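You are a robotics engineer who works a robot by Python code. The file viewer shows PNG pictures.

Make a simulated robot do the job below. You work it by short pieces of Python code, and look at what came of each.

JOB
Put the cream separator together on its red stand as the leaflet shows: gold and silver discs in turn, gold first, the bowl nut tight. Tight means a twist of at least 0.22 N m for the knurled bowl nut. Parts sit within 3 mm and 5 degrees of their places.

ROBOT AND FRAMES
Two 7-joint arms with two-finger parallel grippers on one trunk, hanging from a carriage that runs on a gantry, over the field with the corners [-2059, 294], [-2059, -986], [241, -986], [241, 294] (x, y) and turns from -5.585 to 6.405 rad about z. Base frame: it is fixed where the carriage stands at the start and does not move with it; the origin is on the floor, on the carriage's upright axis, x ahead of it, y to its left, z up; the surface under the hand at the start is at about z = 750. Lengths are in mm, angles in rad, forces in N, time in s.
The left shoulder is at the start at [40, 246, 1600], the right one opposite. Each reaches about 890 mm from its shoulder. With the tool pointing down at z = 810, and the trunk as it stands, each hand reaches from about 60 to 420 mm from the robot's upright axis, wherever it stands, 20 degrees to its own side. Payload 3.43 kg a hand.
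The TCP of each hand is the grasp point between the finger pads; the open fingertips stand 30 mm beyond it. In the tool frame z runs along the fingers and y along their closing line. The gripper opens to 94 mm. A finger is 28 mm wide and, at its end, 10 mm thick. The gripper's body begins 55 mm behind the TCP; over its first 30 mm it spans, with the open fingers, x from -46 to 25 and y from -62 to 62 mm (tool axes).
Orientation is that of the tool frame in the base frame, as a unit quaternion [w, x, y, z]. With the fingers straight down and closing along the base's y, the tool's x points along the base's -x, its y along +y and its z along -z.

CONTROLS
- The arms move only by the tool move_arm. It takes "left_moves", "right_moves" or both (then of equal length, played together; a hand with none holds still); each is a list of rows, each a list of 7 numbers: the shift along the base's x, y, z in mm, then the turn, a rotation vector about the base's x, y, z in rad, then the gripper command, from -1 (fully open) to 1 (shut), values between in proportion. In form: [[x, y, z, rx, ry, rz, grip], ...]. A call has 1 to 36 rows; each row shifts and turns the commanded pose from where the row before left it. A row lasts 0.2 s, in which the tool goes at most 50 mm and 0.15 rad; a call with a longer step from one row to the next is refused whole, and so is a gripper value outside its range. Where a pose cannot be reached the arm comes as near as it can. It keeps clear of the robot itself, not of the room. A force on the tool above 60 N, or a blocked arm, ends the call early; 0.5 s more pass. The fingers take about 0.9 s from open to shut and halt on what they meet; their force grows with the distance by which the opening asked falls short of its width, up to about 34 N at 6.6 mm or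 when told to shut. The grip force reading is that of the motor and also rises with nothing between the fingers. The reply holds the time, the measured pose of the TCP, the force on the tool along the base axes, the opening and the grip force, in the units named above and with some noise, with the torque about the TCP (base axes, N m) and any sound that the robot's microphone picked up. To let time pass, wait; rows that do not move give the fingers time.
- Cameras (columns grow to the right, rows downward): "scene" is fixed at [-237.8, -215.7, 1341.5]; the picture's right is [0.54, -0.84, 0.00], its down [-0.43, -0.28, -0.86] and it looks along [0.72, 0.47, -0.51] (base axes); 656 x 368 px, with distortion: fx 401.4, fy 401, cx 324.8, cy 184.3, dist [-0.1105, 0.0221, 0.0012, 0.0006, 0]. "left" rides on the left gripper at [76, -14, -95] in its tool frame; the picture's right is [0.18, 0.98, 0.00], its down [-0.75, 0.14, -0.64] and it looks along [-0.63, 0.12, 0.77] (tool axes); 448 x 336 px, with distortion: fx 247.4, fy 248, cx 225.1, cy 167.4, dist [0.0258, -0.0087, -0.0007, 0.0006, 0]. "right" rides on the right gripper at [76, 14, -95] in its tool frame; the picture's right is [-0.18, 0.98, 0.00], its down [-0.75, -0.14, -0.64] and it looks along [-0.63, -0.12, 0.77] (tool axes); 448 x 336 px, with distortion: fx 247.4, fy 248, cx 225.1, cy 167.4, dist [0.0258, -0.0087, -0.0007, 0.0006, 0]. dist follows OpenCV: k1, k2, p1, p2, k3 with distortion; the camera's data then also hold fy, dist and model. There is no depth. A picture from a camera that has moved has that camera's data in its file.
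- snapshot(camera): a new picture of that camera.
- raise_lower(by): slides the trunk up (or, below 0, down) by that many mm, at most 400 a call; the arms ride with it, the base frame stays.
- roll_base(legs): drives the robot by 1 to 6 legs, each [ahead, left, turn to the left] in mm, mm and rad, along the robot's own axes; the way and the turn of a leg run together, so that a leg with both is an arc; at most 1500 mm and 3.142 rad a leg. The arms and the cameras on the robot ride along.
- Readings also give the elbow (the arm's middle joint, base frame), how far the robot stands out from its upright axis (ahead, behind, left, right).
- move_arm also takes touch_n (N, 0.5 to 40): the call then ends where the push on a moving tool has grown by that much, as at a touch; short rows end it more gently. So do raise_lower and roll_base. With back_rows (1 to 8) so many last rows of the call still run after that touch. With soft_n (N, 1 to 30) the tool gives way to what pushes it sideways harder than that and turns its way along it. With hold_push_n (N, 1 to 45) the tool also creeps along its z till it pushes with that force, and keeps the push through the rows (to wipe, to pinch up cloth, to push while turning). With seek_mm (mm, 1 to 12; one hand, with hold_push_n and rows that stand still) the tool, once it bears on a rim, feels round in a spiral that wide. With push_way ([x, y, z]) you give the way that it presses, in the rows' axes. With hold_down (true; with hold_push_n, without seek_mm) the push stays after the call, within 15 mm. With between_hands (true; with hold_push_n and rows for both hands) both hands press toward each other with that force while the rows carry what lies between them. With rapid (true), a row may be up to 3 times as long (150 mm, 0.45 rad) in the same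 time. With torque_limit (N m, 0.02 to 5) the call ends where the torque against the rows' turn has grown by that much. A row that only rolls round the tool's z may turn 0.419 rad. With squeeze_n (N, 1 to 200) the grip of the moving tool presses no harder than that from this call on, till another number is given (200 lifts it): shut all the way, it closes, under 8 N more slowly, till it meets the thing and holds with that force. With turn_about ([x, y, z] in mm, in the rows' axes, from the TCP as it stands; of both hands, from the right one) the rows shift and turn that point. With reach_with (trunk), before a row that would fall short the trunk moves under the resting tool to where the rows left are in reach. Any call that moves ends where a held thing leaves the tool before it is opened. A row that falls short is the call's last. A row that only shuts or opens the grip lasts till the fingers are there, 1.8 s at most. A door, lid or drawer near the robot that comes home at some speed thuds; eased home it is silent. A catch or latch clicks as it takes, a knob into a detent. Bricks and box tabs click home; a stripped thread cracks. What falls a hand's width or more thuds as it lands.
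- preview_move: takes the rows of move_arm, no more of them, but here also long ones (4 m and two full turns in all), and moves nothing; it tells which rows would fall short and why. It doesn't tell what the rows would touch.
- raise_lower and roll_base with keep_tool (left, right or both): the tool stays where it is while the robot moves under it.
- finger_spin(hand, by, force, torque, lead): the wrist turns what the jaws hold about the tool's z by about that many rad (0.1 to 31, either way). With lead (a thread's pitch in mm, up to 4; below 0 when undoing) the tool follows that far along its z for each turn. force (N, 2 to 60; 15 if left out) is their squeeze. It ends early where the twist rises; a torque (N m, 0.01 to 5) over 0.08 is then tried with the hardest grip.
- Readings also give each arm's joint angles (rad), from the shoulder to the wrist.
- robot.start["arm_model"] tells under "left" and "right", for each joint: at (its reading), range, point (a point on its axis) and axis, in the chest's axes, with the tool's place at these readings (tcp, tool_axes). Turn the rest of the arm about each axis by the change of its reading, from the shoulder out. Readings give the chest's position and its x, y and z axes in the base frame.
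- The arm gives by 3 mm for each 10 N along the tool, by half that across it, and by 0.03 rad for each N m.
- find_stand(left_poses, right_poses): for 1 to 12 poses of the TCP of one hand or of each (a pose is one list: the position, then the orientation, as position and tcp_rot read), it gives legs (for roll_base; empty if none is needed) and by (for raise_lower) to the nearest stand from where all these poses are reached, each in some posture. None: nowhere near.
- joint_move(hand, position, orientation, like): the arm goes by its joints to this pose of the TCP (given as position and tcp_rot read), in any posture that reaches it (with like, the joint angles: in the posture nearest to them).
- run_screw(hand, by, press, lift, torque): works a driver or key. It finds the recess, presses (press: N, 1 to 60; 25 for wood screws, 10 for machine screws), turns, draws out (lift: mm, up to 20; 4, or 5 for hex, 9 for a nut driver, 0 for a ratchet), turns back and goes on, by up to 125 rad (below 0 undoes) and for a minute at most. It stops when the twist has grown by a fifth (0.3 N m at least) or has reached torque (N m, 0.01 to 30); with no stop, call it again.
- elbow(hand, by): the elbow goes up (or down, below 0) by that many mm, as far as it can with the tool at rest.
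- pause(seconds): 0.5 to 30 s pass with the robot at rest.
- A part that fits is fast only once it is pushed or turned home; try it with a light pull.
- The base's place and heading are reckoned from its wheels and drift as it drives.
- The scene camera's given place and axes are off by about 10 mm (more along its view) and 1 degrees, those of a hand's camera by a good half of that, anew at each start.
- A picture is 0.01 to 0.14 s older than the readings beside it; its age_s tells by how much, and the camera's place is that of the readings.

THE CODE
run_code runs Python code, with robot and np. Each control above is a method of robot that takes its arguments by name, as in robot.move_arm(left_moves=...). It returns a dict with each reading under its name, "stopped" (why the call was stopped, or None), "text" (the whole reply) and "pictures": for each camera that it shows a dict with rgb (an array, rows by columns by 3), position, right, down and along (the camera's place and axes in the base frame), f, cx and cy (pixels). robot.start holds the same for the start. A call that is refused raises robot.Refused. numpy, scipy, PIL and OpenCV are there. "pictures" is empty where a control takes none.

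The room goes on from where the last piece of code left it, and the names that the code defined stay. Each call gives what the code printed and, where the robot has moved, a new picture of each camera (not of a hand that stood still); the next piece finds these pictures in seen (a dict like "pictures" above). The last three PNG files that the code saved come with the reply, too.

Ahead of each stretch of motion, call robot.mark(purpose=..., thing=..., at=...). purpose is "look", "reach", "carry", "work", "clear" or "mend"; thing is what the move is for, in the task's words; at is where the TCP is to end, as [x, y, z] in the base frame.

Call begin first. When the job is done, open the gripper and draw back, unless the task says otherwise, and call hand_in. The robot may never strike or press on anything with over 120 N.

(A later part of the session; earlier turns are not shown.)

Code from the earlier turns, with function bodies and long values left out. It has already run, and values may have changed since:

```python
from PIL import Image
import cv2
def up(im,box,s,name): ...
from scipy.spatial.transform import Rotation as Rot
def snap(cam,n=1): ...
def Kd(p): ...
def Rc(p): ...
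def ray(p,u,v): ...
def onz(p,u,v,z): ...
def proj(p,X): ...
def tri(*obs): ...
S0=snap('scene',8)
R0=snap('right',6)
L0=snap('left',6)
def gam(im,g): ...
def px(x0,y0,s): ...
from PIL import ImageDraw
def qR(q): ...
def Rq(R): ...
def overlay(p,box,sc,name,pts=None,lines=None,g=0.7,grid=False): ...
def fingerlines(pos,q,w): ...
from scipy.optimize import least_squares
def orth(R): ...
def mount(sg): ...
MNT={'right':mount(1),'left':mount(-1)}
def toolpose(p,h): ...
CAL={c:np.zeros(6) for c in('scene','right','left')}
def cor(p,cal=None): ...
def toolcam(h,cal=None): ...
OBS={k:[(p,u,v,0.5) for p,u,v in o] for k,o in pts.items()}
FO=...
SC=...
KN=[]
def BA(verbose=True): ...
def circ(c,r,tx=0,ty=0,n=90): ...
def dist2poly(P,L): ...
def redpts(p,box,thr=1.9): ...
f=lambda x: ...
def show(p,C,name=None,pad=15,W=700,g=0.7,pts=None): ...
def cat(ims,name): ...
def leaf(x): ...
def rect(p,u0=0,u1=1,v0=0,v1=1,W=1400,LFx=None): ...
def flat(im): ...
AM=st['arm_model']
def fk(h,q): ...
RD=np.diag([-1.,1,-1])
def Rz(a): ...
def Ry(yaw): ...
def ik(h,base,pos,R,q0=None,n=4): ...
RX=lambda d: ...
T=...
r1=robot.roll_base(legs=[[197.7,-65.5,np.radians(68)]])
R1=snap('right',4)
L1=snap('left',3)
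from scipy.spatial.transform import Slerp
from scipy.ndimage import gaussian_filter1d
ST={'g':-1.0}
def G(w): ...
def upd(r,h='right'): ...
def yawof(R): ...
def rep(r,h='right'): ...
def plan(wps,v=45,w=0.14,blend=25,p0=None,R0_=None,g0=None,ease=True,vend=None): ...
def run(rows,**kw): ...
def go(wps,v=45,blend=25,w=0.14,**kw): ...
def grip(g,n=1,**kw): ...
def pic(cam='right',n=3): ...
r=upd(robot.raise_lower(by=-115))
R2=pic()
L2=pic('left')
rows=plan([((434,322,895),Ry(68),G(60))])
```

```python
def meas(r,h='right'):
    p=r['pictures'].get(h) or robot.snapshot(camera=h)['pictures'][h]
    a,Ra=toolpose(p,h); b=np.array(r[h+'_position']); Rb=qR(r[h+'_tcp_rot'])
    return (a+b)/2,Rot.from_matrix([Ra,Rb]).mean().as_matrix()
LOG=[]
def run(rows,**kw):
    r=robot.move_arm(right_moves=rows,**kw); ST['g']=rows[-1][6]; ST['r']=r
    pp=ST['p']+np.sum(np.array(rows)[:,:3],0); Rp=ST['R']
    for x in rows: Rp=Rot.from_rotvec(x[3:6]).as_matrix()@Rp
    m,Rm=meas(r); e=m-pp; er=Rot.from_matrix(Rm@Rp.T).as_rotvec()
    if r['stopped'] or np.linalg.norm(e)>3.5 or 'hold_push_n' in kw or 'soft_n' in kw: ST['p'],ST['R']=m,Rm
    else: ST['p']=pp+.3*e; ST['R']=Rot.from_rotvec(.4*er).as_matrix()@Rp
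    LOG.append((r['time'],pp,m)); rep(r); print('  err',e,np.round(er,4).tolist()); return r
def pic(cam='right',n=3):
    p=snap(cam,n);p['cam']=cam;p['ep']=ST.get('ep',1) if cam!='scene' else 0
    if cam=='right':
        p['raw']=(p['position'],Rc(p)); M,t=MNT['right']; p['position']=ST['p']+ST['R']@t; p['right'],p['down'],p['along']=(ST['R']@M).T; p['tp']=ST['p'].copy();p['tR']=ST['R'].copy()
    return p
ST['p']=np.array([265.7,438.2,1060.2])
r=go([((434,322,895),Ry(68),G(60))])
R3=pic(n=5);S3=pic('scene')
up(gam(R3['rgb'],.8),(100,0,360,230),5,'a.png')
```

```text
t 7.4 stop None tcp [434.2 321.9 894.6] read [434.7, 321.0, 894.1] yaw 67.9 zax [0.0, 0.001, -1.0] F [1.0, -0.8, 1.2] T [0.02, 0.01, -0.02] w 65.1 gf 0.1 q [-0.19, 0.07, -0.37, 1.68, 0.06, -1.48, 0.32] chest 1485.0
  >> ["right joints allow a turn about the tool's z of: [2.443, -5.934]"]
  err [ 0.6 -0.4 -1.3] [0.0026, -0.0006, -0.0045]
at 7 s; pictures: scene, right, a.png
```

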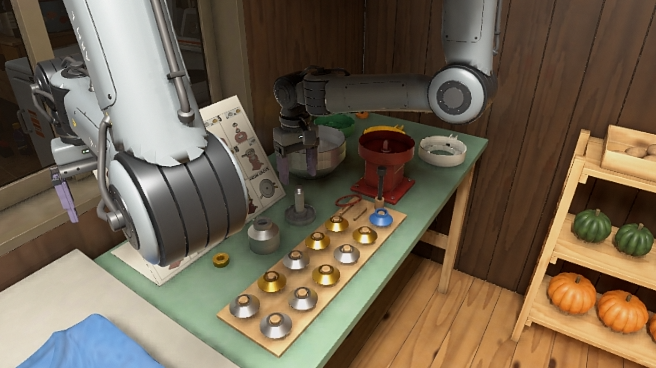

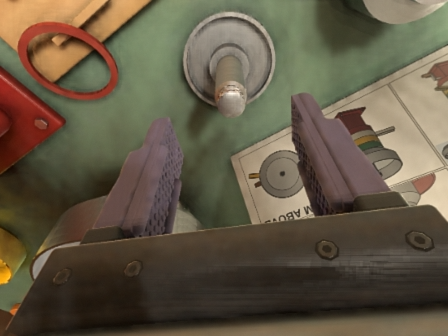

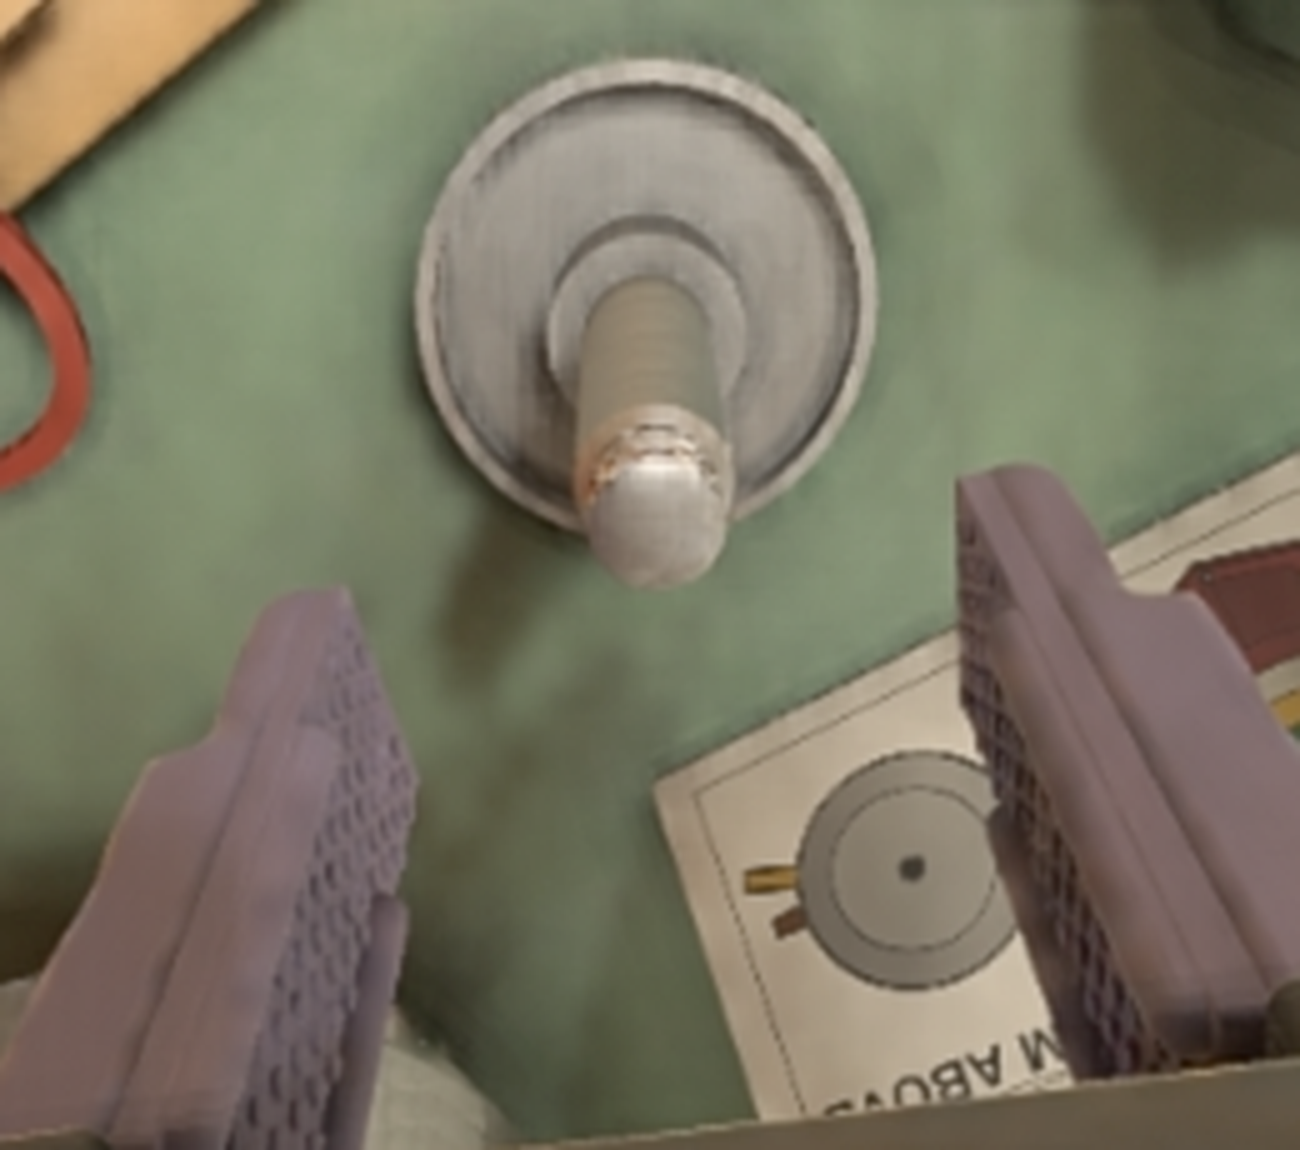

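```python
R1['ep']=1;R2['ep']=1;L1['ep']=1;L2['ep']=1;S0['ep']=0;R0['ep']=0;L0['ep']=0
up(gam(R2['rgb'],.8),(0,0,240,180),6,'a.png')
up(gam(R3['rgb'],.8),(0,0,140,150),8,'b.png')
up(gam(R1['rgb'],.8),(0,0,240,230),6,'c.png')
```

```text
at 7 s; pictures: a.png, b.png, c.png
```

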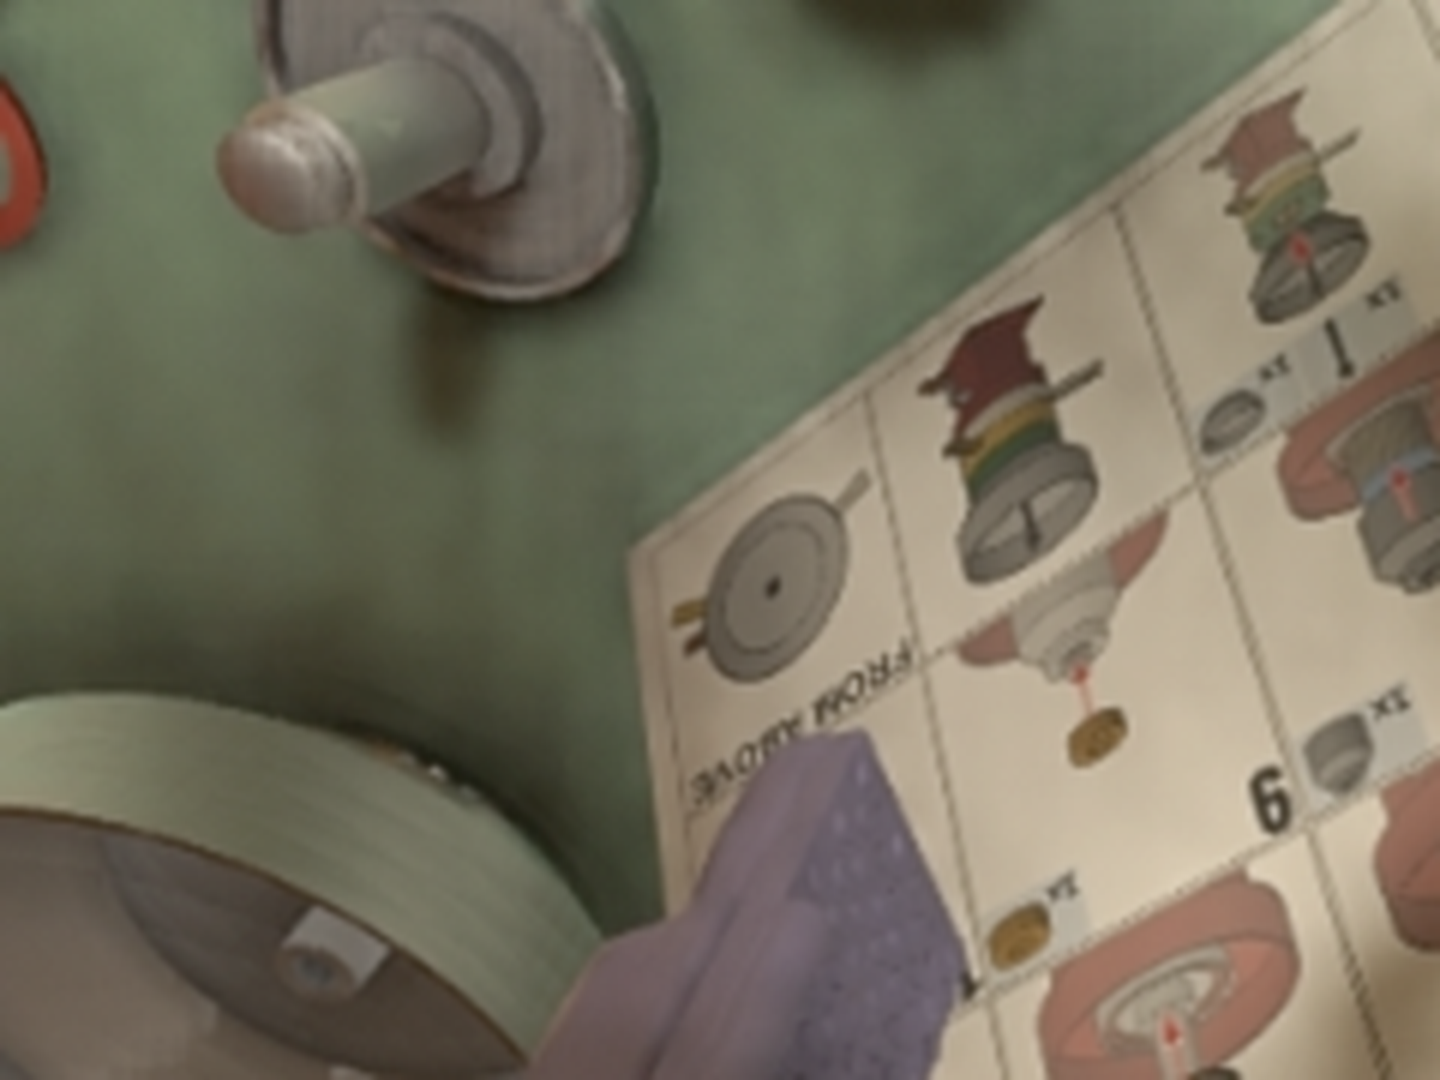

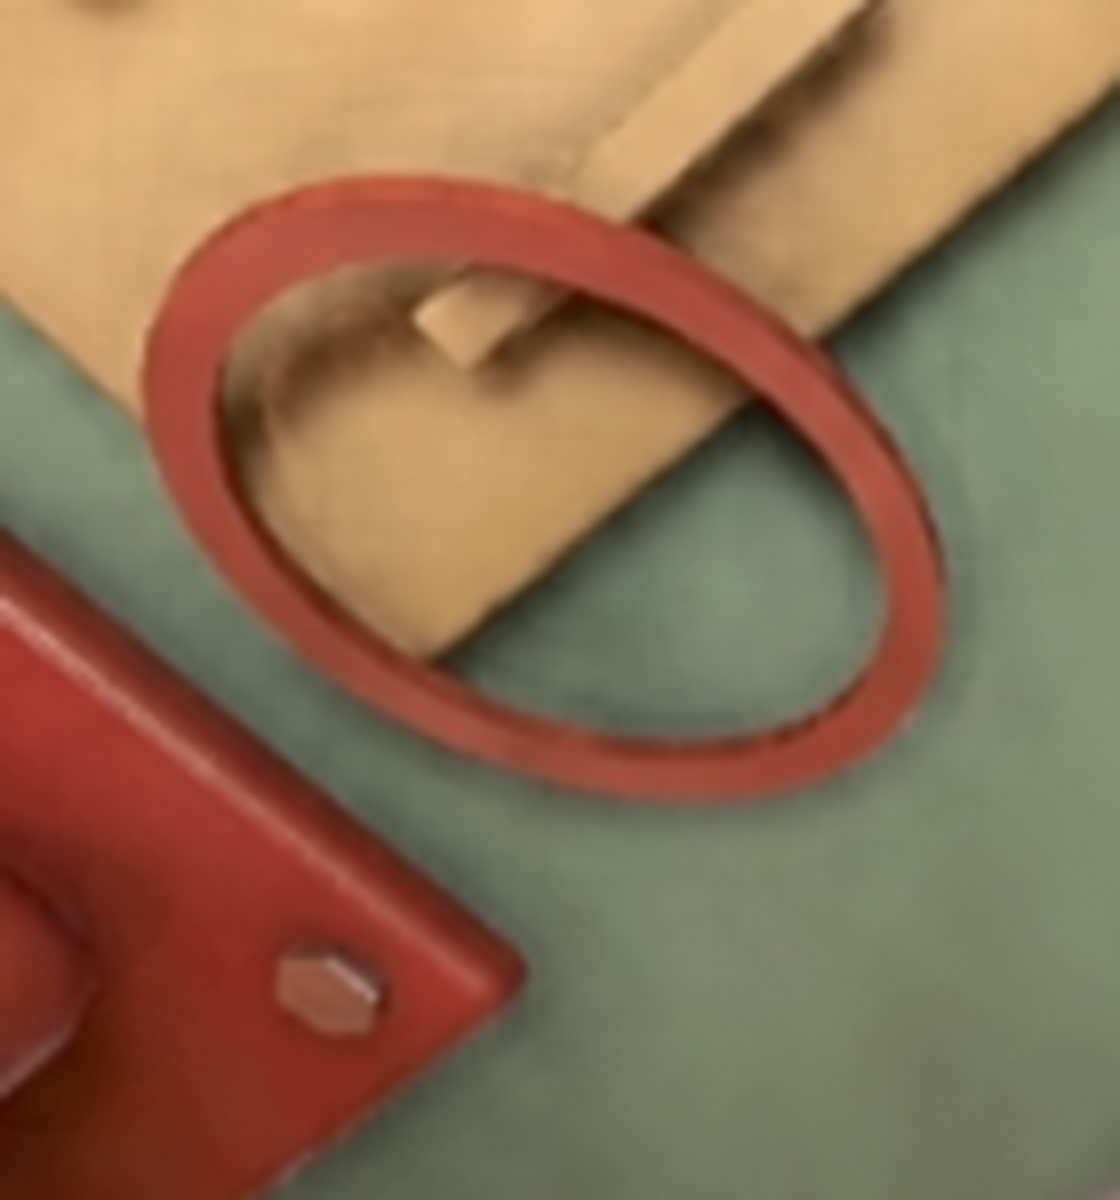

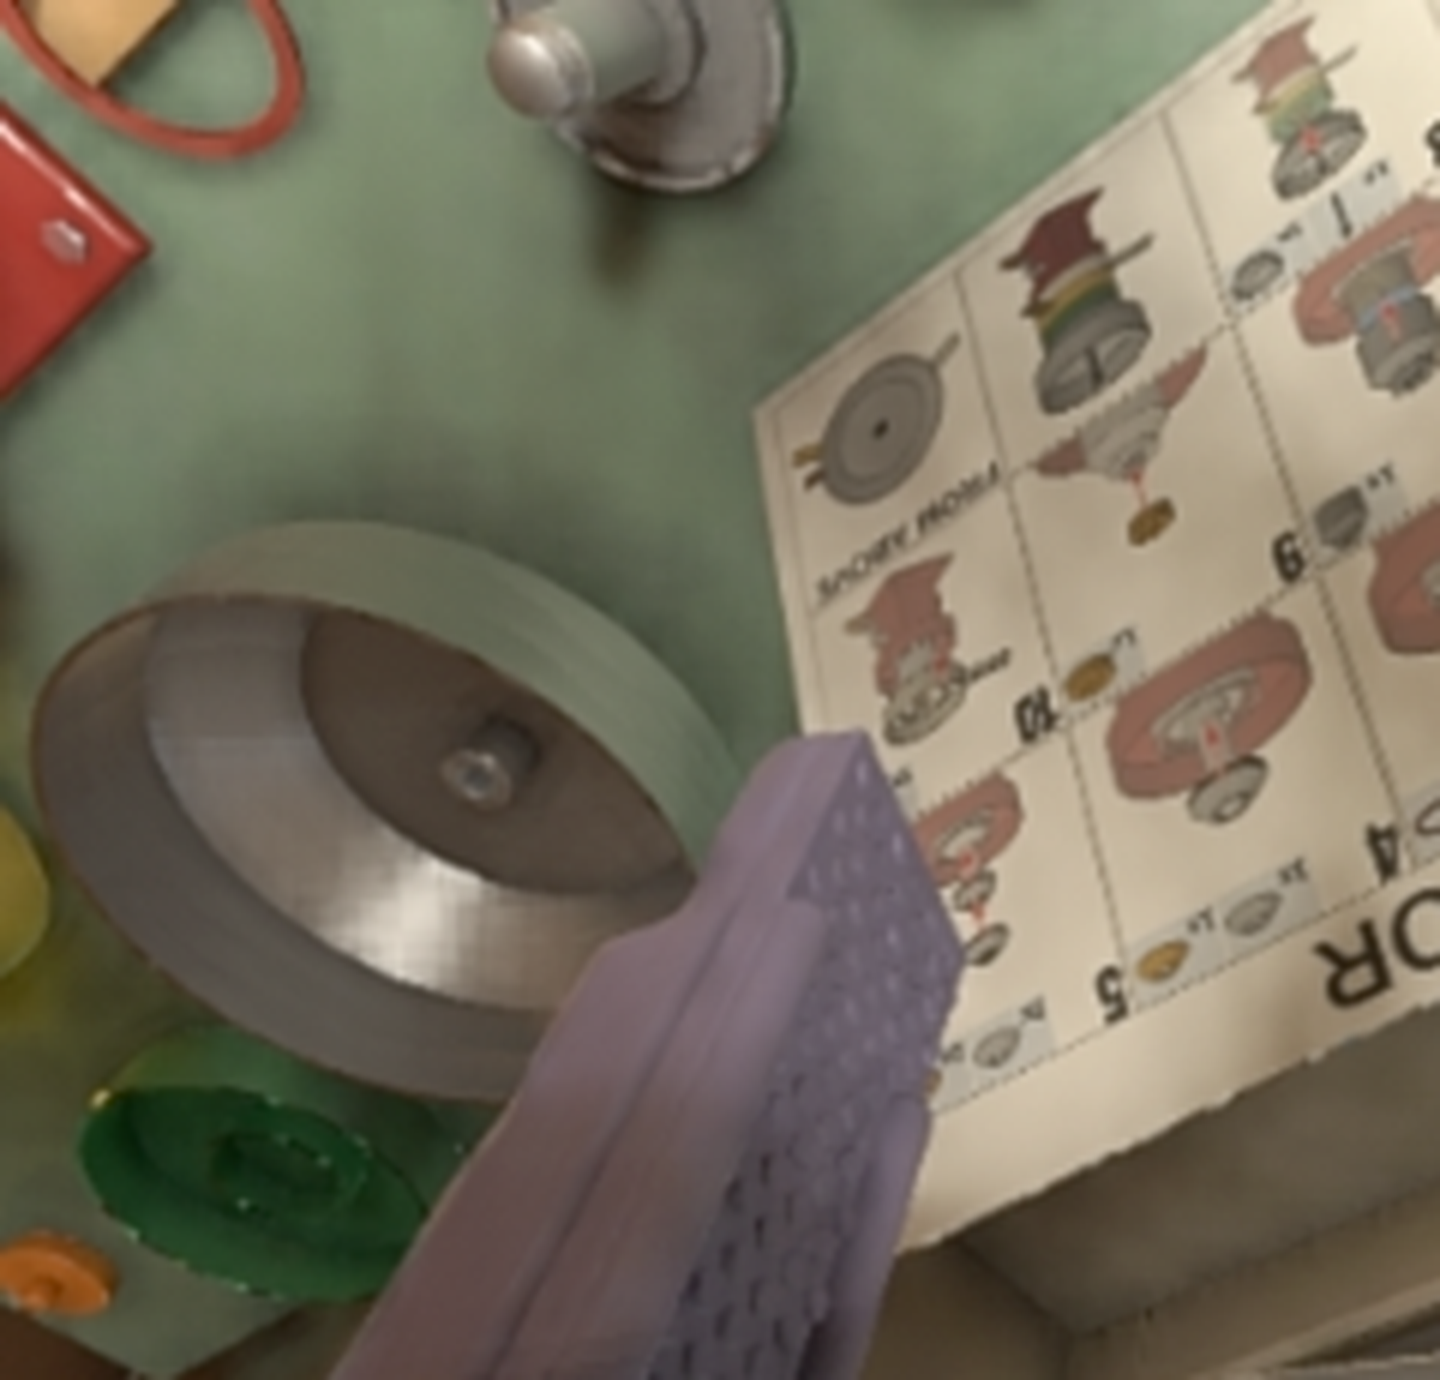

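```python
from scipy.ndimage import map_coordinates
def rv(v): return cv2.Rodrigues(np.array(v,float))[0]
PAR={'scene':CAL['scene'].copy(),'right':CAL['right'].copy(),'left':CAL['left'].copy(),'ep0':np.zeros(3),'fing':np.array([13.7,47.3,29.7]),'scr':np.array([25.3,21.1,-63.4,25.7,38.3,-63.7])}
PRI={'scene':(np.zeros(6),[.017,.017,.017,10,10,15]),'right':(np.zeros(6),[.01,.01,.01,4,4,6]),'left':(np.zeros(6),[.01,.01,.01,4,4,6]),'ep0':(np.zeros(3),[5,5,.01]),'fing':([14,47,30],[.7,.4,.7]),'scr':([25,21,-63,25,38,-63],[2,9,9,2,9,9])}
PICS={}
def reg(name,p):
    p['name']=name; PICS[name]=p; p['Rn']=orth(Rc(p))
    if p['cam']!='scene': PAR['pose'+name]=np.zeros(6); PRI['pose'+name]=(np.zeros(6),[.002]*3+[.6]*3)
    return p
def epT(e,par):
    k='ep%d'%e
    if k not in par: return np.eye(3),np.zeros(3)
    x=par[k]; R=Rz(x[2]); c=np.array([500,250,0.]); return R,c-R@c+[x[0],x[1],0]
def campose(p,par=None):
    par=par or PAR; c=par[p['cam']]; R=p['Rn'] if 'Rn' in p else orth(Rc(p)); t=np.array(p['position'],float)
    k='pose'+p.get('name','?')
    if k in par: R=rv(par[k][:3])@R; t=t+par[k][3:]
    t=t+R@c[3:]; R=R@rv(c[:3]); E,e=epT(p.get('ep',0),par); return E@t+e,E@R
def cor(p,cal=None):
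    q=dict(p); t,R=campose(p); q['position']=t; q['right'],q['down'],q['along']=R.T; return q
def pj(p,tR,X):
    c=(np.atleast_2d(X)-tR[0])@tR[1]; x=c[:,0]/c[:,2];y=c[:,1]/c[:,2];r2=x*x+y*y;k1,k2,p1,p2,_=p['dist'];d=1+k1*r2+k2*r2*r2
    return np.c_[p['f']*(x*d+2*p1*x*y+p2*(r2+2*x*x))+p['cx'],p['fy']*(y*d+p1*(r2+2*y*y)+2*p2*x*y)+p['cy']]
def tcam(h,par=None):
    par=par or PAR; M,t=MNT[h]; c=par[h]; return t+M@c[3:],M@rv(c[:3])
def und(p,uv):
    K,d=Kd(p); x=cv2.undistortPoints(np.array(uv,float).reshape(-1,1,2),K,d)[:,0]; return np.c_[x,np.ones(len(x))]
def circres(p,tR,N,c,r,tx=0,ty=0):
    D=N@tR[1].T; n=rv([tx,ty,0])[:,2]; lam=((c-tR[0])@n)/(D@n); P=tR[0]+D*lam[:,None]; e=P-c; d=np.linalg.norm(e,axis=1)
    Q=c+e/d[:,None]*r; T=np.cross(n,e/d[:,None]); m=np.cross(Q-tR[0],T); m/=np.linalg.norm(m,axis=1)[:,None]
    return p['f']*(D*m).sum(1)
def edges(p,C,rng=3,pol=0,ch=None,thr=4,tR=None,keep=None):
    uv=pj(p,tR or campose(p),C); t=np.gradient(uv,axis=0); n=np.c_[t[:,1],-t[:,0]]; n/=np.linalg.norm(n,axis=1)[:,None]
    cen=cv2.fitEllipse(uv.astype(np.float32))[0] if np.linalg.norm(C[0]-C[-1])<1 else None
    if cen is not None: n*=np.sign(((uv-cen)*n).sum(1))[:,None]
    im=p['rgb'].astype(float); chs=[im[...,i] for i in range(3)] if ch is None else [ch(im)]
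    o=np.arange(-rng,rng+.01,.1); out=[]; H,W=im.shape[:2]
    for i in range(len(uv)-1):
        if keep is not None and not keep(i,uv[i]): continue
        if not(rng+1<uv[i,0]<W-rng-2 and rng+1<uv[i,1]<H-rng-2): continue
        P=uv[i]+o[:,None]*n[i]; g=np.array([gaussian_filter1d(map_coordinates(c,[P[:,1],P[:,0]],order=1),5,order=1,mode='nearest')*10 for c in chs])
        m=np.linalg.norm(g,axis=0)/np.sqrt(len(chs)) if pol==0 else pol*g.mean(0); j=m.argmax()
        if 2<j<len(o)-3 and m[j]>thr: out.append(P[j])
    return np.array(out).reshape(-1,2)
PO={};CO=[];EX=[]
def addpt(k,p,uv,sg=.5):
    PO.setdefault(k,[]).append((p,np.array(uv,float),sg))
def addc(p,uv,fn,sg=1.0): CO.append((p,und(p,uv),fn,sg,uv))
def BA(free=None,verbose=True):
    for k,o in PO.items():
        if k not in PAR and len(o)>1: PAR[k]=tri(*[(cor(p),*uv) for p,uv,_ in o])[0]
    ks=free or list(PAR); ix=np.cumsum([0]+[len(PAR[k]) for k in ks]); x0=np.concatenate([PAR[k] for k in ks])
    def un(x):
        d=dict(PAR); d.update({k:x[ix[i]:ix[i+1]] for i,k in enumerate(ks)}); return d
    def res(x):
        par=un(x); o=[]; cp={n:campose(p,par) for n,p in PICS.items()}
        for k,ob in PO.items():
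            if k in par:
                for p,uv,sg in ob: o.append((pj(p,cp[p['name']],par[k])[0]-uv)/sg)
        for p,N,fn,sg,_ in CO: o.append(circres(p,cp[p['name']],N,*fn(par))/sg)
        tc={h:tcam(h,par) for h in('right','left')}; f=par['fing']; sc=par['scr'].reshape(2,3)
        for h,(a,b),uv in FO: o.append((pj(R0,tc[h],f*(a,b,1))[0]-uv)/(0.6 if h=='right' else 1.2))
        for h,i,b,uv in SC: o.append((pj(R0,tc[h],sc[i]*(1,b,1))[0]-uv)/0.6)
        for p,Xk,uv,sg in KN:
            E,e=epT(0,par); o.append((pj(p,cp[p['name']],E@Xk+e)[0]-uv)/sg)
        for k,(m,sg) in PRI.items(): o.append((par[k]-m)/np.array(sg))
        for e in EX: o.append(np.atleast_1d(e(par)))
        return np.concatenate(o)
    sol=least_squares(res,x0,x_scale='jac',loss='soft_l1',f_scale=1.5,max_nfev=25)
    PAR.update({k:v.copy() for k,v in un(sol.x).items()}); sd=np.sqrt(np.diag(np.linalg.pinv(sol.jac.T@sol.jac)))
    if verbose:
        print('rms %.2f max %.1f'%(np.sqrt(np.mean(sol.fun**2)),np.abs(sol.fun).max()))
        for i,k in enumerate(ks):
            v=PAR[k];d=sd[ix[i]:ix[i+1]]
            if k in('scene','right','left') or k.startswith('pose'): print(k,np.round(np.degrees(v[:3]),2).tolist(),v[3:],'sd',np.round(np.degrees(d[:3]),2).tolist(),d[3:])
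            elif k in PO: print(k,v,d,[(p['name'],np.round(pj(p,campose(p),v)[0]-uv,1).tolist()) for p,uv,_ in PO[k]])
            else: print(k,np.round(v,3).tolist(),np.round(d,2).tolist())
        print([(p['name'],len(N),round(float(np.std(circres(p,campose(p),N,*fn(PAR)))),2)) for p,N,fn,sg,_ in CO])
for n,p in dict(S0=S0,R0=R0,L0=L0,R1=R1,R2=R2,R3=R3).items(): reg(n,p)
for k,o in OBS.items():
    if k in('ring','spindle top'): continue
    for p,u,v,sg in o: addpt(k,p,(u,v),sg)
p6=px(0,0,6);p8=px(0,0,8);p5=px(100,0,5);s6=px(260,95,6);rr=px(224,0,5);ll=px(80,0,5)
addpt('leafcorner',R1,p6(754,412));addpt('leafcorner',R2,p6(629,552));addpt('leafcorner',R3,p5(654,780))
for p,uv in((R1,p6(881,428)),(R2,p6(773,587)),(R3,p5(912,868)),(L0,ll(1003,687)),(S0,s6(43,558))): addpt('dot',p,uv,.3)
for p,uv in((R1,p6(773,415)),(R2,p6(657,558)),(R3,p5(694,793))): addpt('frame',p,uv,.5)
for p,uv in((R1,p6(65,241)),(R3,p8(325,993)),(L0,ll(557,910)),(S0,s6(579,544))): addpt('screw',p,uv,.5)
for p,uv in((R1,p6(477,775)),(R2,p6(316,968)),(R0,rr(982,603))): addpt('tankhole',p,uv,.5)
for p,uv in((R1,p6(1007,477)),(R2,p6(922,662))): addpt('x1',p,uv,.5)
for p,uv in((R1,p6(1232,323)),(R2,p6(1199,484))): addpt('x2',p,uv,.5)
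for p,uv in((R1,p6(958,268)),(R2,p6(868,393))): addpt('x3',p,uv,.5)
for p,uv in((R1,p6(45,1283)),(S0,s6(613,107))): addpt('float',p,uv,1)
EX.append(lambda P:[(P['leafcorner'][2]-752)/3]+[(P[k][2]-P['goldA'][2])/1. for k in('goldB','g3','s1','s2','g4')])
BA()
```

```text
rms 0.42 max 1.7
scene [-0.31, -1.12, 0.03] [ -2.1 -17.   12.7] sd [0.22, 0.22, 0.17] [3.  3.1 2.5]
right [-0.42, 0.31, 0.09] [-4.5  0.   5.1] sd [0.22, 0.13, 0.12] [0.3 0.7 1.2]
left [0.18, -0.0, 0.39] [ 0.3  1.4 -0.1] sd [0.23, 0.18, 0.13] [0.4 0.7 1.2]
ep0 [-1.043, -0.594, 0.003] [1.95, 1.66, 0.01]
fing [13.646, 47.181, 29.893] [0.21, 0.37, 0.67]
scr [24.639, 21.222, -63.055, 25.132, 38.381, -63.431] [0.99, 0.48, 1.08, 0.99, 0.83, 1.09]
poseR0 [-0.01, -0.03, 0.02] [ 0.2  0.2 -0.1] sd [0.1, 0.1, 0.11] [0.6 0.6 0.6]
poseL0 [-0.01, -0.01, -0.06] [-0.1 -0.1  0.2] sd [0.11, 0.1, 0.12] [0.6 0.6 0.6]
poseR1 [-0.05, -0.04, -0.01] [ 0.  -0.1  0.1] sd [0.1, 0.08, 0.1] [0.6 0.6 0.6]
poseR2 [-0.05, 0.09, -0.02] [-0.3 -0.2 -0.2] sd [0.1, 0.1, 0.1] [0.6 0.6 0.6]
poseR3 [0.09, -0.02, -0.03] [0.3 0.3 0. ] sd [0.12, 0.11, 0.11] [0.6 0.6 0.6]
goldA [434.2 211.3 786.1] [1.7 1.5 1.7] [('S0', [0.2, -0.2]), ('R0', [0.3, 0.1]), ('L0', [-0.2, -0.2])]
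plug [564.8 164.7 875.3] [2.6 1.6 2.7] [('S0', [-0.4, 0.8]), ('R0', [0.3, 0.2]), ('L0', [-0.4, 0.2])]
shaft [674.8 208.4 897.1] [4.7 2.7 3.9] [('S0', [0.0, -0.0]), ('R0', [0.0, -0.0])]
goldB [432.3 132.9 786.4] [2.2 1.6 1.9] [('S0', [0.3, 0.4]), ('R0', [0.3, 0.0])]
blue [509.6 131.5 790.7] [2.7 1.8 3. ] [('S0', [-0.5, 0.0]), ('R0', [-0.3, 0.2])]
hood [298.7 322.8 814.3] [1.5 1.9 2.3] [('S0', [-0.0, 0.0]), ('L0', [-0.0, 0.0])]
g3 [356.1 212.4 785.9] [1.7 1.7 1.9] [('S0', [0.0, -0.2]), ('L0', [-0.0, -0.1])]
s1 [355.5 134.3 786.1] [2.  1.7 1.9] [('S0', [0.0, -0.0]), ('L0', [0.0, -0.0])]
s2 [278.4 213.8 785.9] [1.6 1.9 1.8] [('S0', [0.0, -0.1]), ('L0', [-0.0, -0.1])]
g4 [277.  135.8 786.4] [2.  2.  1.8] [('S0', [0.2, 0.1]), ('L0', [0.1, -0.0])]
boardcorner [579.7  92.4 756. ] [3.4 1.9 3.6] [('S0', [0.2, -0.0]), ('R0', [0.1, -0.1])]
leafcorner [489.9 413.9 753.6] [1.3 1.5 1.9] [('S0', [0.1, -0.1]), ('R0', [-0.5, -0.2]), ('L0', [0.1, -0.2]), ('R1', [0.1, -0.3]), ('R2', [0.2, -0.0]), ('R3', [-0.2, 0.6])]
dot [440.6 435.2 793.6] [1.  1.3 1.6] [('R1', [-0.1, 0.1]), ('R2', [0.1, -0.1]), ('R3', [0.0, -0.1]), ('L0', [0.1, 0.1]), ('S0', [-0.1, -0.0])]
frame [481.7 418.2 759. ] [1.3 1.6 2.2] [('R1', [0.7, -0.2]), ('R2', [-0.1, -0.1]), ('R3', [-0.2, 0.2])]
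screw [626.  267.4 762.7] [2.7 1.4 2.9] [('R1', [-0.4, 0.2]), ('R3', [0.3, -0.2]), ('L0', [0.0, 0.2]), ('S0', [0.1, -0.2])]
tankhole [661.2 450.8 784.6] [3.  1.8 3. ] [('R1', [-0.0, 0.1]), ('R2', [-0.0, 0.1]), ('R0', [-0.1, -0.1])]
x1 [399.9 459.1 837.1] [4.2 2.4 8.6] [('R1', [0.0, 0.0]), ('R2', [-0.0, -0.0])]
x2 [319.8 458.6 841.5] [ 3.  3. 11.] [('R1', [-0.0, -0.0]), ('R2', [0.0, 0.0])]
x3 [397.6 416.  768.1] [ 5.5  2.  13.7] [('R1', [0.1, 0.1]), ('R2', [-0.1, -0.1])]
float [1127.5  533.2  762.8] [18.6  6.  10. ] [('R1', [-0.1, 0.1]), ('S0', [-0.1, 0.2])]
[]
at 7 s; pictures: none, as the robot has not moved
```

```python
def fitc(obs,x0,fn,its=3,rng=(4,2.5,1.5),verbose=True,prior=None):
    # obs: list of (pic, circle index, dict for edges); fn(x)-> list of (c,r,tx,ty)
    x=np.array(x0,float)
    for it in range(its):
        E=[]
        for p,i,kw in obs:
            uv=edges(p,circ(*fn(x)[i],n=73),rng=rng[min(it,len(rng)-1)],**kw)
            if len(uv): E.append((p,i,uv,und(p,uv),campose(p)))
        def f(y):
            cs=fn(y); o=[circres(p,tR,N,np.array(cs[i][0],float),*cs[i][1:]) for p,i,uv,N,tR in E]
            if prior is not None: o.append((y-np.array(x0))/np.array(prior))
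            return np.concatenate(o)
        so=least_squares(f,x,loss='cauchy',f_scale=.4); x=so.x
    if verbose: print(np.round(x,3).tolist(),'n',[len(e[2]) for e in E],'mad %.2f'%np.median(np.abs(so.fun)))
    return x,E
def showE(E,cs,name,W=500,**kw):
    ps=[]; [ps.append(e[0]) for e in E if not any(e[0] is q for q in ps)]
    cat([show(p,[circ(*c) for c in cs],W=W,pts=np.vstack([e[2] for e in E if e[0] is p]),**kw) for p in ps],name)
print(onz(cor(R3),*p5(648,297),763),np.linalg.norm(onz(cor(R3),*p5(418,297),763)-onz(cor(R3),*p5(876,297),763))/2)
fb=lambda x:[(x[:3],x[3]),(x[:3],x[4])]
gr=lambda im:im[...,0]-im[...,1]
xb,E=fitc([(R3,0,dict(pol=-1,ch=gr,thr=1.5)),(R3,1,dict(pol=1)),(R2,0,dict(pol=-1,ch=gr,thr=1.5)),(R1,0,dict(pol=-1,ch=gr,thr=1.5)),(R0,0,dict(pol=-1,ch=gr,thr=1.5)),(L0,0,dict(pol=-1,ch=gr,thr=1))],[434,320.5,763,41.5,38.5],fb)
showE(E,fb(xb),'a.png',W=380,pad=6)
rd=lambda im:100*np.log((im[...,0]+10)/(im[...,1]+10))
fr=lambda x:[(x[:3],x[3],x[5],x[6]),(x[:3],x[4],x[5],x[6])]
xr,E2=fitc([(p,i,dict(pol=-1 if i==0 else 1,ch=rd)) for p in(R3,R1,R0,L0,S0) for i in(0,1)],[551,248,762,37.5,31,-.335,.05],fr,rng=(5,3,2))
showE(E2,fr(xr),'b.png',W=380,pad=6)
```

```text
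[431.2 317.5 763. ] 39.32265800250647
[434.708, 322.107, 761.856, 40.468, 37.205] n [65, 60, 39, 35, 38, 67] mad 0.19
[551.012, 248.434, 761.022, 37.001, 29.241, -0.322, 0.033] n [72, 70, 34, 37, 59, 57, 72, 72, 72, 72] mad 0.33
at 7 s; pictures: a.png, b.png
```

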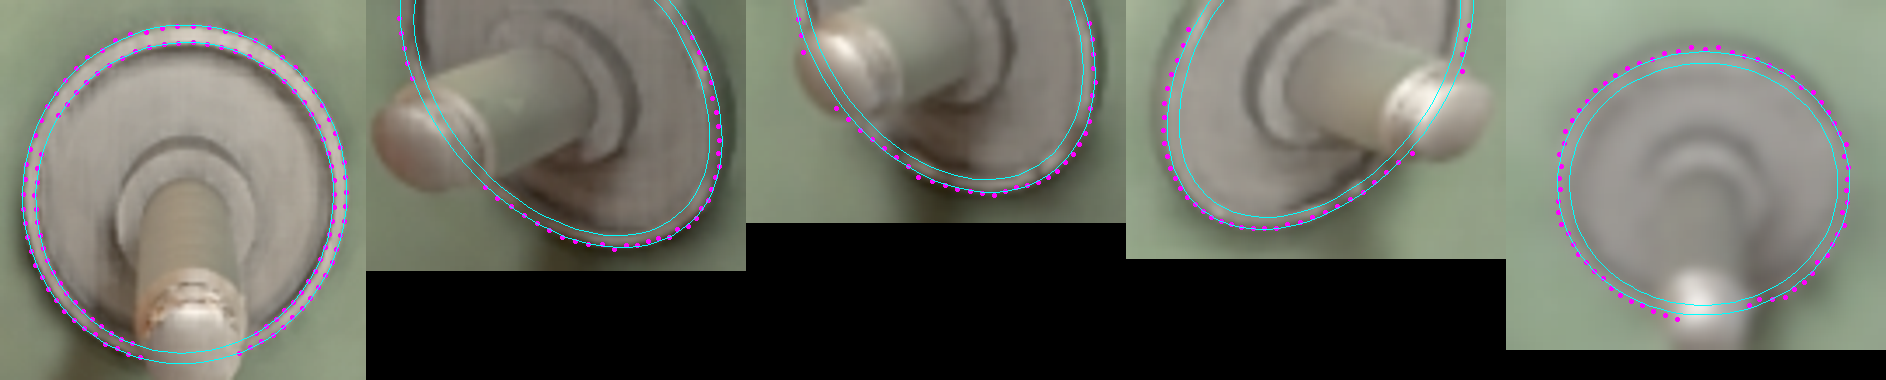

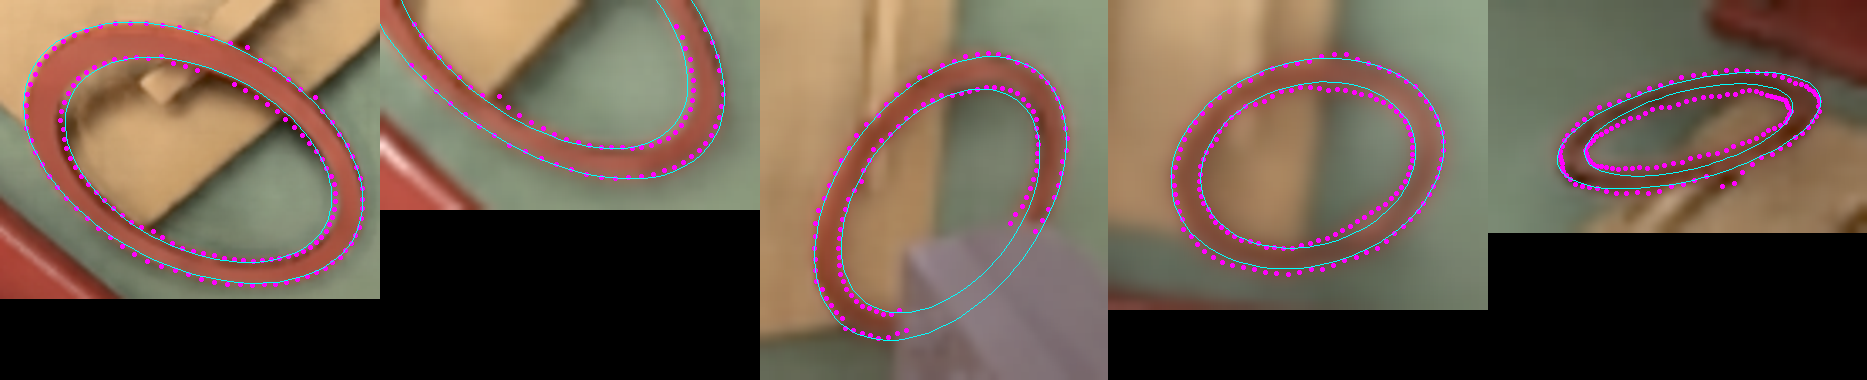

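```python
def sil(p,c,r,z0,z1):
    t=campose(p)[0]; d=t[:2]-c[:2]; D=np.linalg.norm(d); a=np.arctan2(d[1],d[0]); b=np.arccos(r/D)
    return [np.array([[c[0]+r*np.cos(a+s*b),c[1]+r*np.sin(a+s*b),z] for z in(z0,z1)]) for s in(1,-1)]
c=np.array([434.7,322.1])
cat([show(p,[circ([*c,766],11),circ([*c,766],17),circ([*c,822],11),circ([*c,833],9),circ([*c,750],40.4)]+sil(p,c,11,766,822),W=560,pad=12) for p in(R3,R2,S0)],'a.png')
lc=PAR['leafcorner']; e=np.array([1.,0,0]); uu=np.array([0,np.cos(np.radians(60.5)),np.sin(np.radians(60.5))])
d0=PAR['dot']; LF2=np.array([d0-50*e-50*uu,d0+50*e-50*uu,d0+50*e+50*uu,d0-50*e+50*uu])
ims=[]
for p in(R3,R2,R1):
    i=Image.fromarray(gam(rect(p,W=600,LFx=LF2),.7)); d=ImageDraw.Draw(i)
    for a in(0,-20,-160,180): d.line([300,300,300+300*np.cos(np.radians(a)),300-300*np.sin(np.radians(a))],fill=(0,255,255))
    ims.append(i)
cat(ims,'b.png')
```

```text
at 7 s; pictures: a.png, b.png
```

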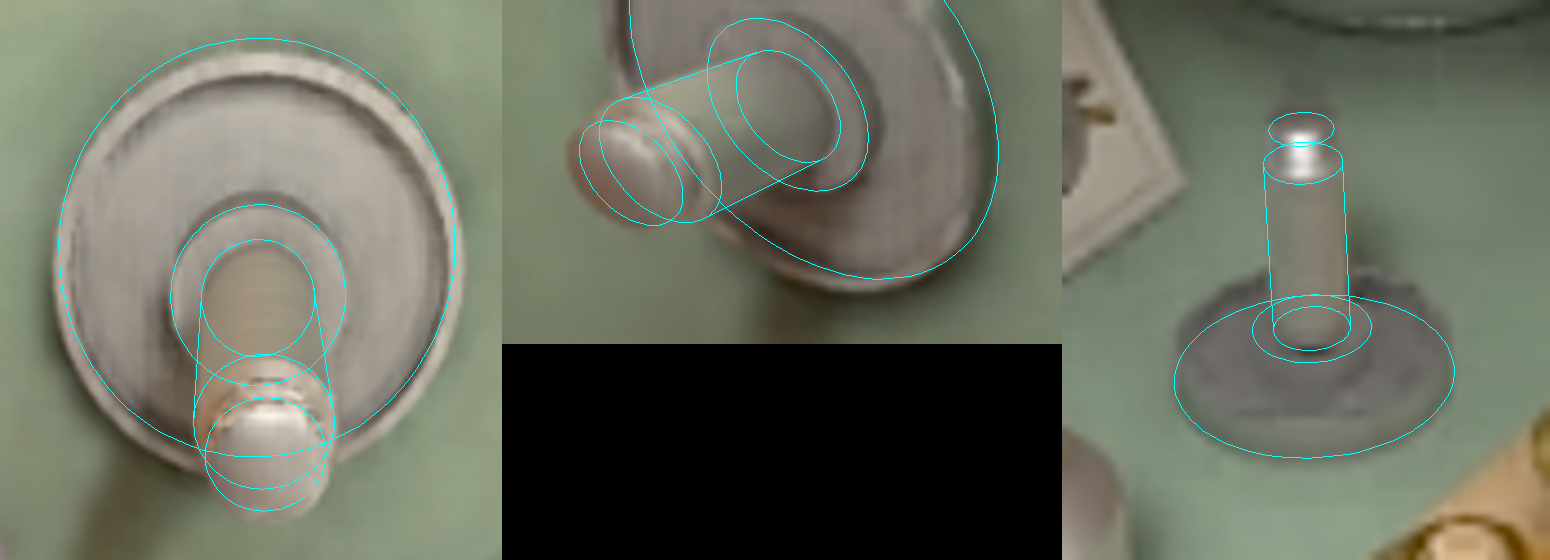

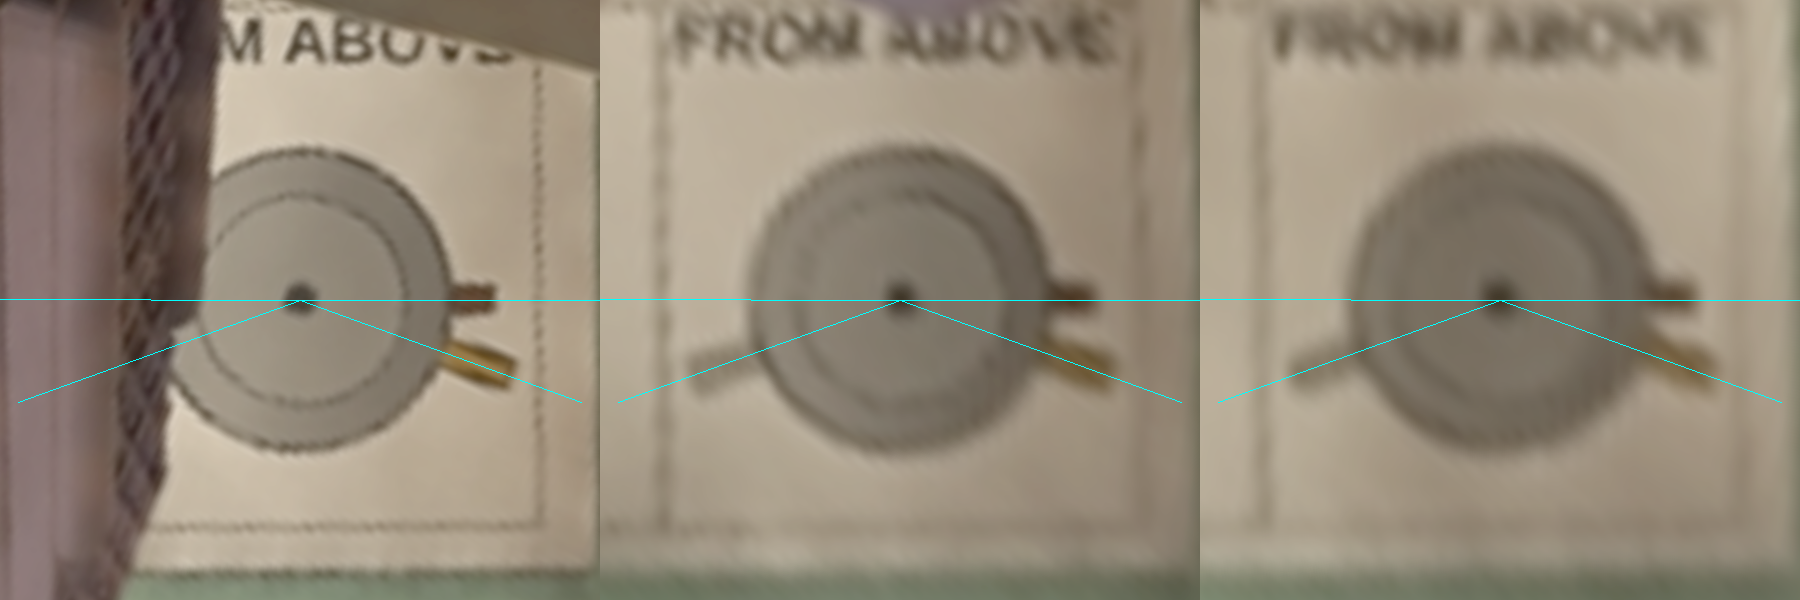

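```python
robot.mark(purpose='reach',thing='bowl base',at=[434.6,322.1,816])
rows=plan([((434.6,322.1,816),Ry(68),G(40))],v=35)
r=run(rows+[[0,0,0,0,0,0,1.0]])
R4=reg('R4',pic())
up(gam(R4['rgb'],.8),(100,0,360,230),5,'a.png')
```

```text
t 9.3 stop None tcp [434.6 322.  815.7] read [435.3, 321.9, 814.2] yaw 68.1 zax [-0.001, -0.001, -1.0] F [0.1, 0.1, -0.1] T [-0.01, 0.07, -0.02] w 21.2 gf 33.8 q [-0.13, 0.03, -0.36, 1.39, 0.05, -1.26, 0.31] chest 1485.0
  >> ["right joints allow a turn about the tool's z of: [1.222, -5.76]"]
  err [ 0.  -0.2 -1.2] [-0.0025, 0.0013, 0.0033]
at 9 s; pictures: scene, right, a.png
```

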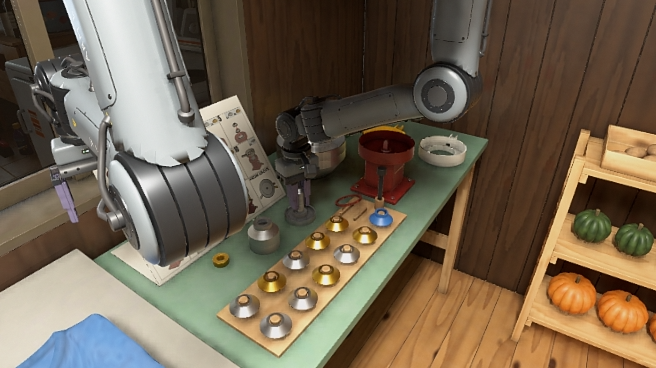

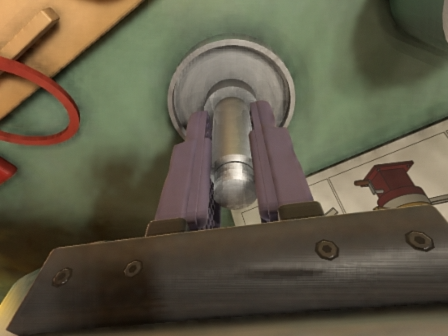

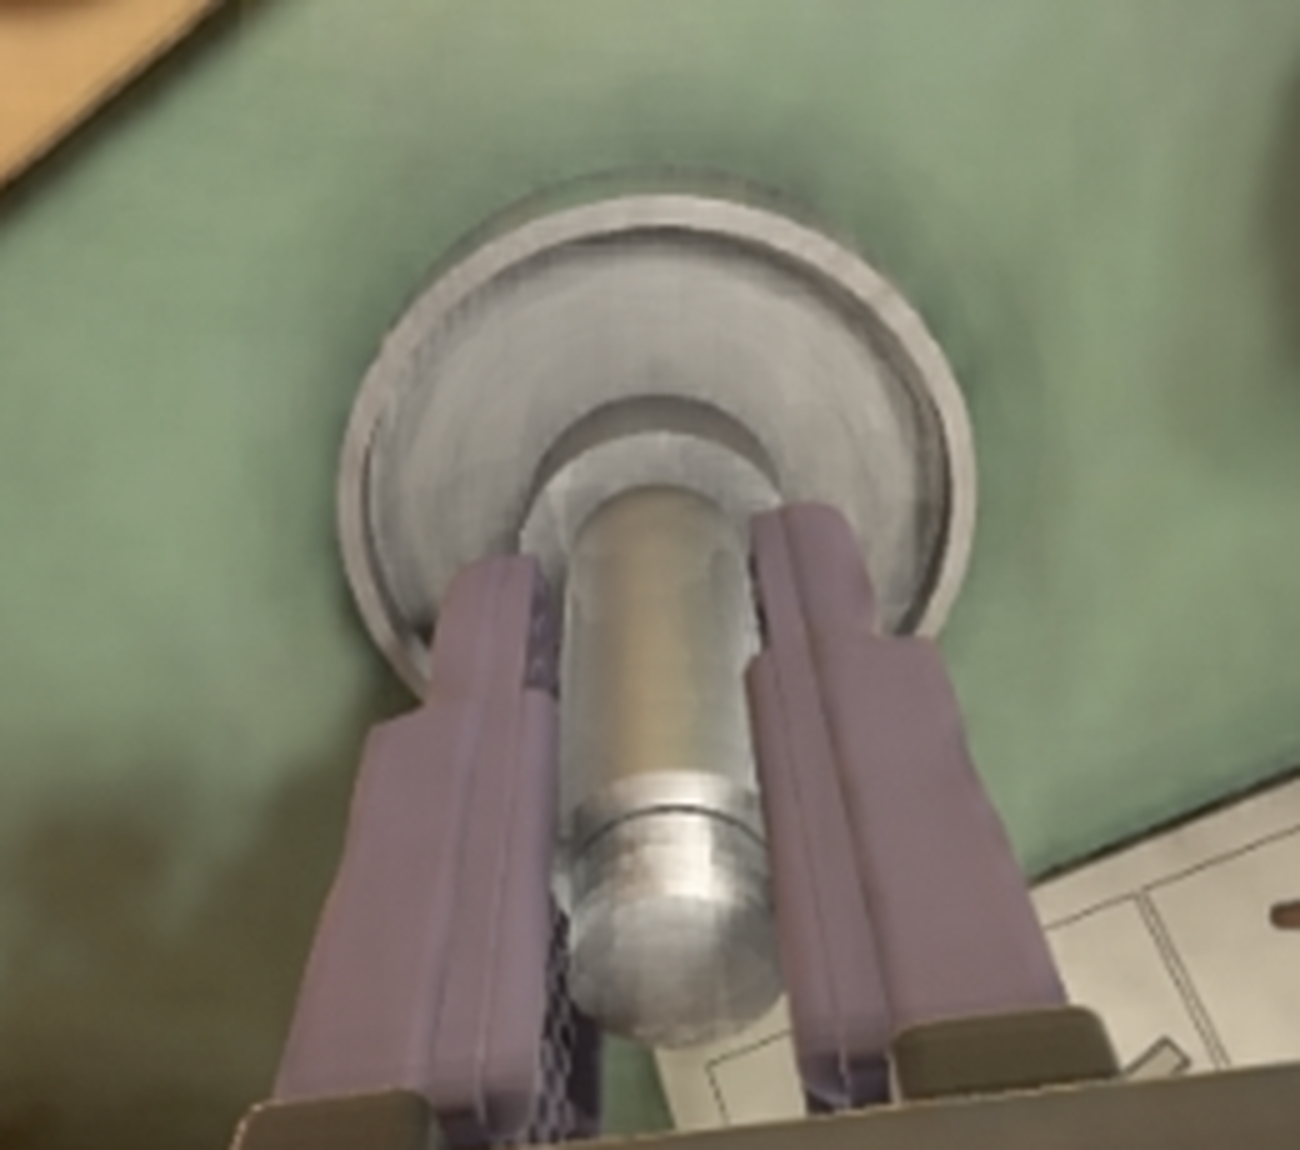

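```python
robot.mark(purpose='carry',thing='bowl base',at=[675,208,941])
r=go([((436,321,890),Ry(68)),((575,255,1000),Ry(45))],blend=40)
R5=reg('R5',pic(n=4))
up(gam(R5['rgb'],.7),(0,0,300,240),4.5,'a.png')
```

```text
t 11.3 stop None tcp [575.  254.8 999.9] read [575.1, 254.4, 1000.0] yaw 45.0 zax [-0.001, -0.001, -1.0] F [-0.7, -0.1, -2.1] T [0.01, -0.02, -0.01] w 21.2 gf 34.4 q [-0.29, -0.0, 0.08, 2.05, 0.13, -1.76, 0.2] chest 1485.0
  >> ["right joints allow a turn about the tool's z of: [3.316, -0.349]"]
  err [-0.1 -0.5 -0.2] [-0.0013, 0.0034, 0.0021]
at 11 s; pictures: scene, right, a.png
```

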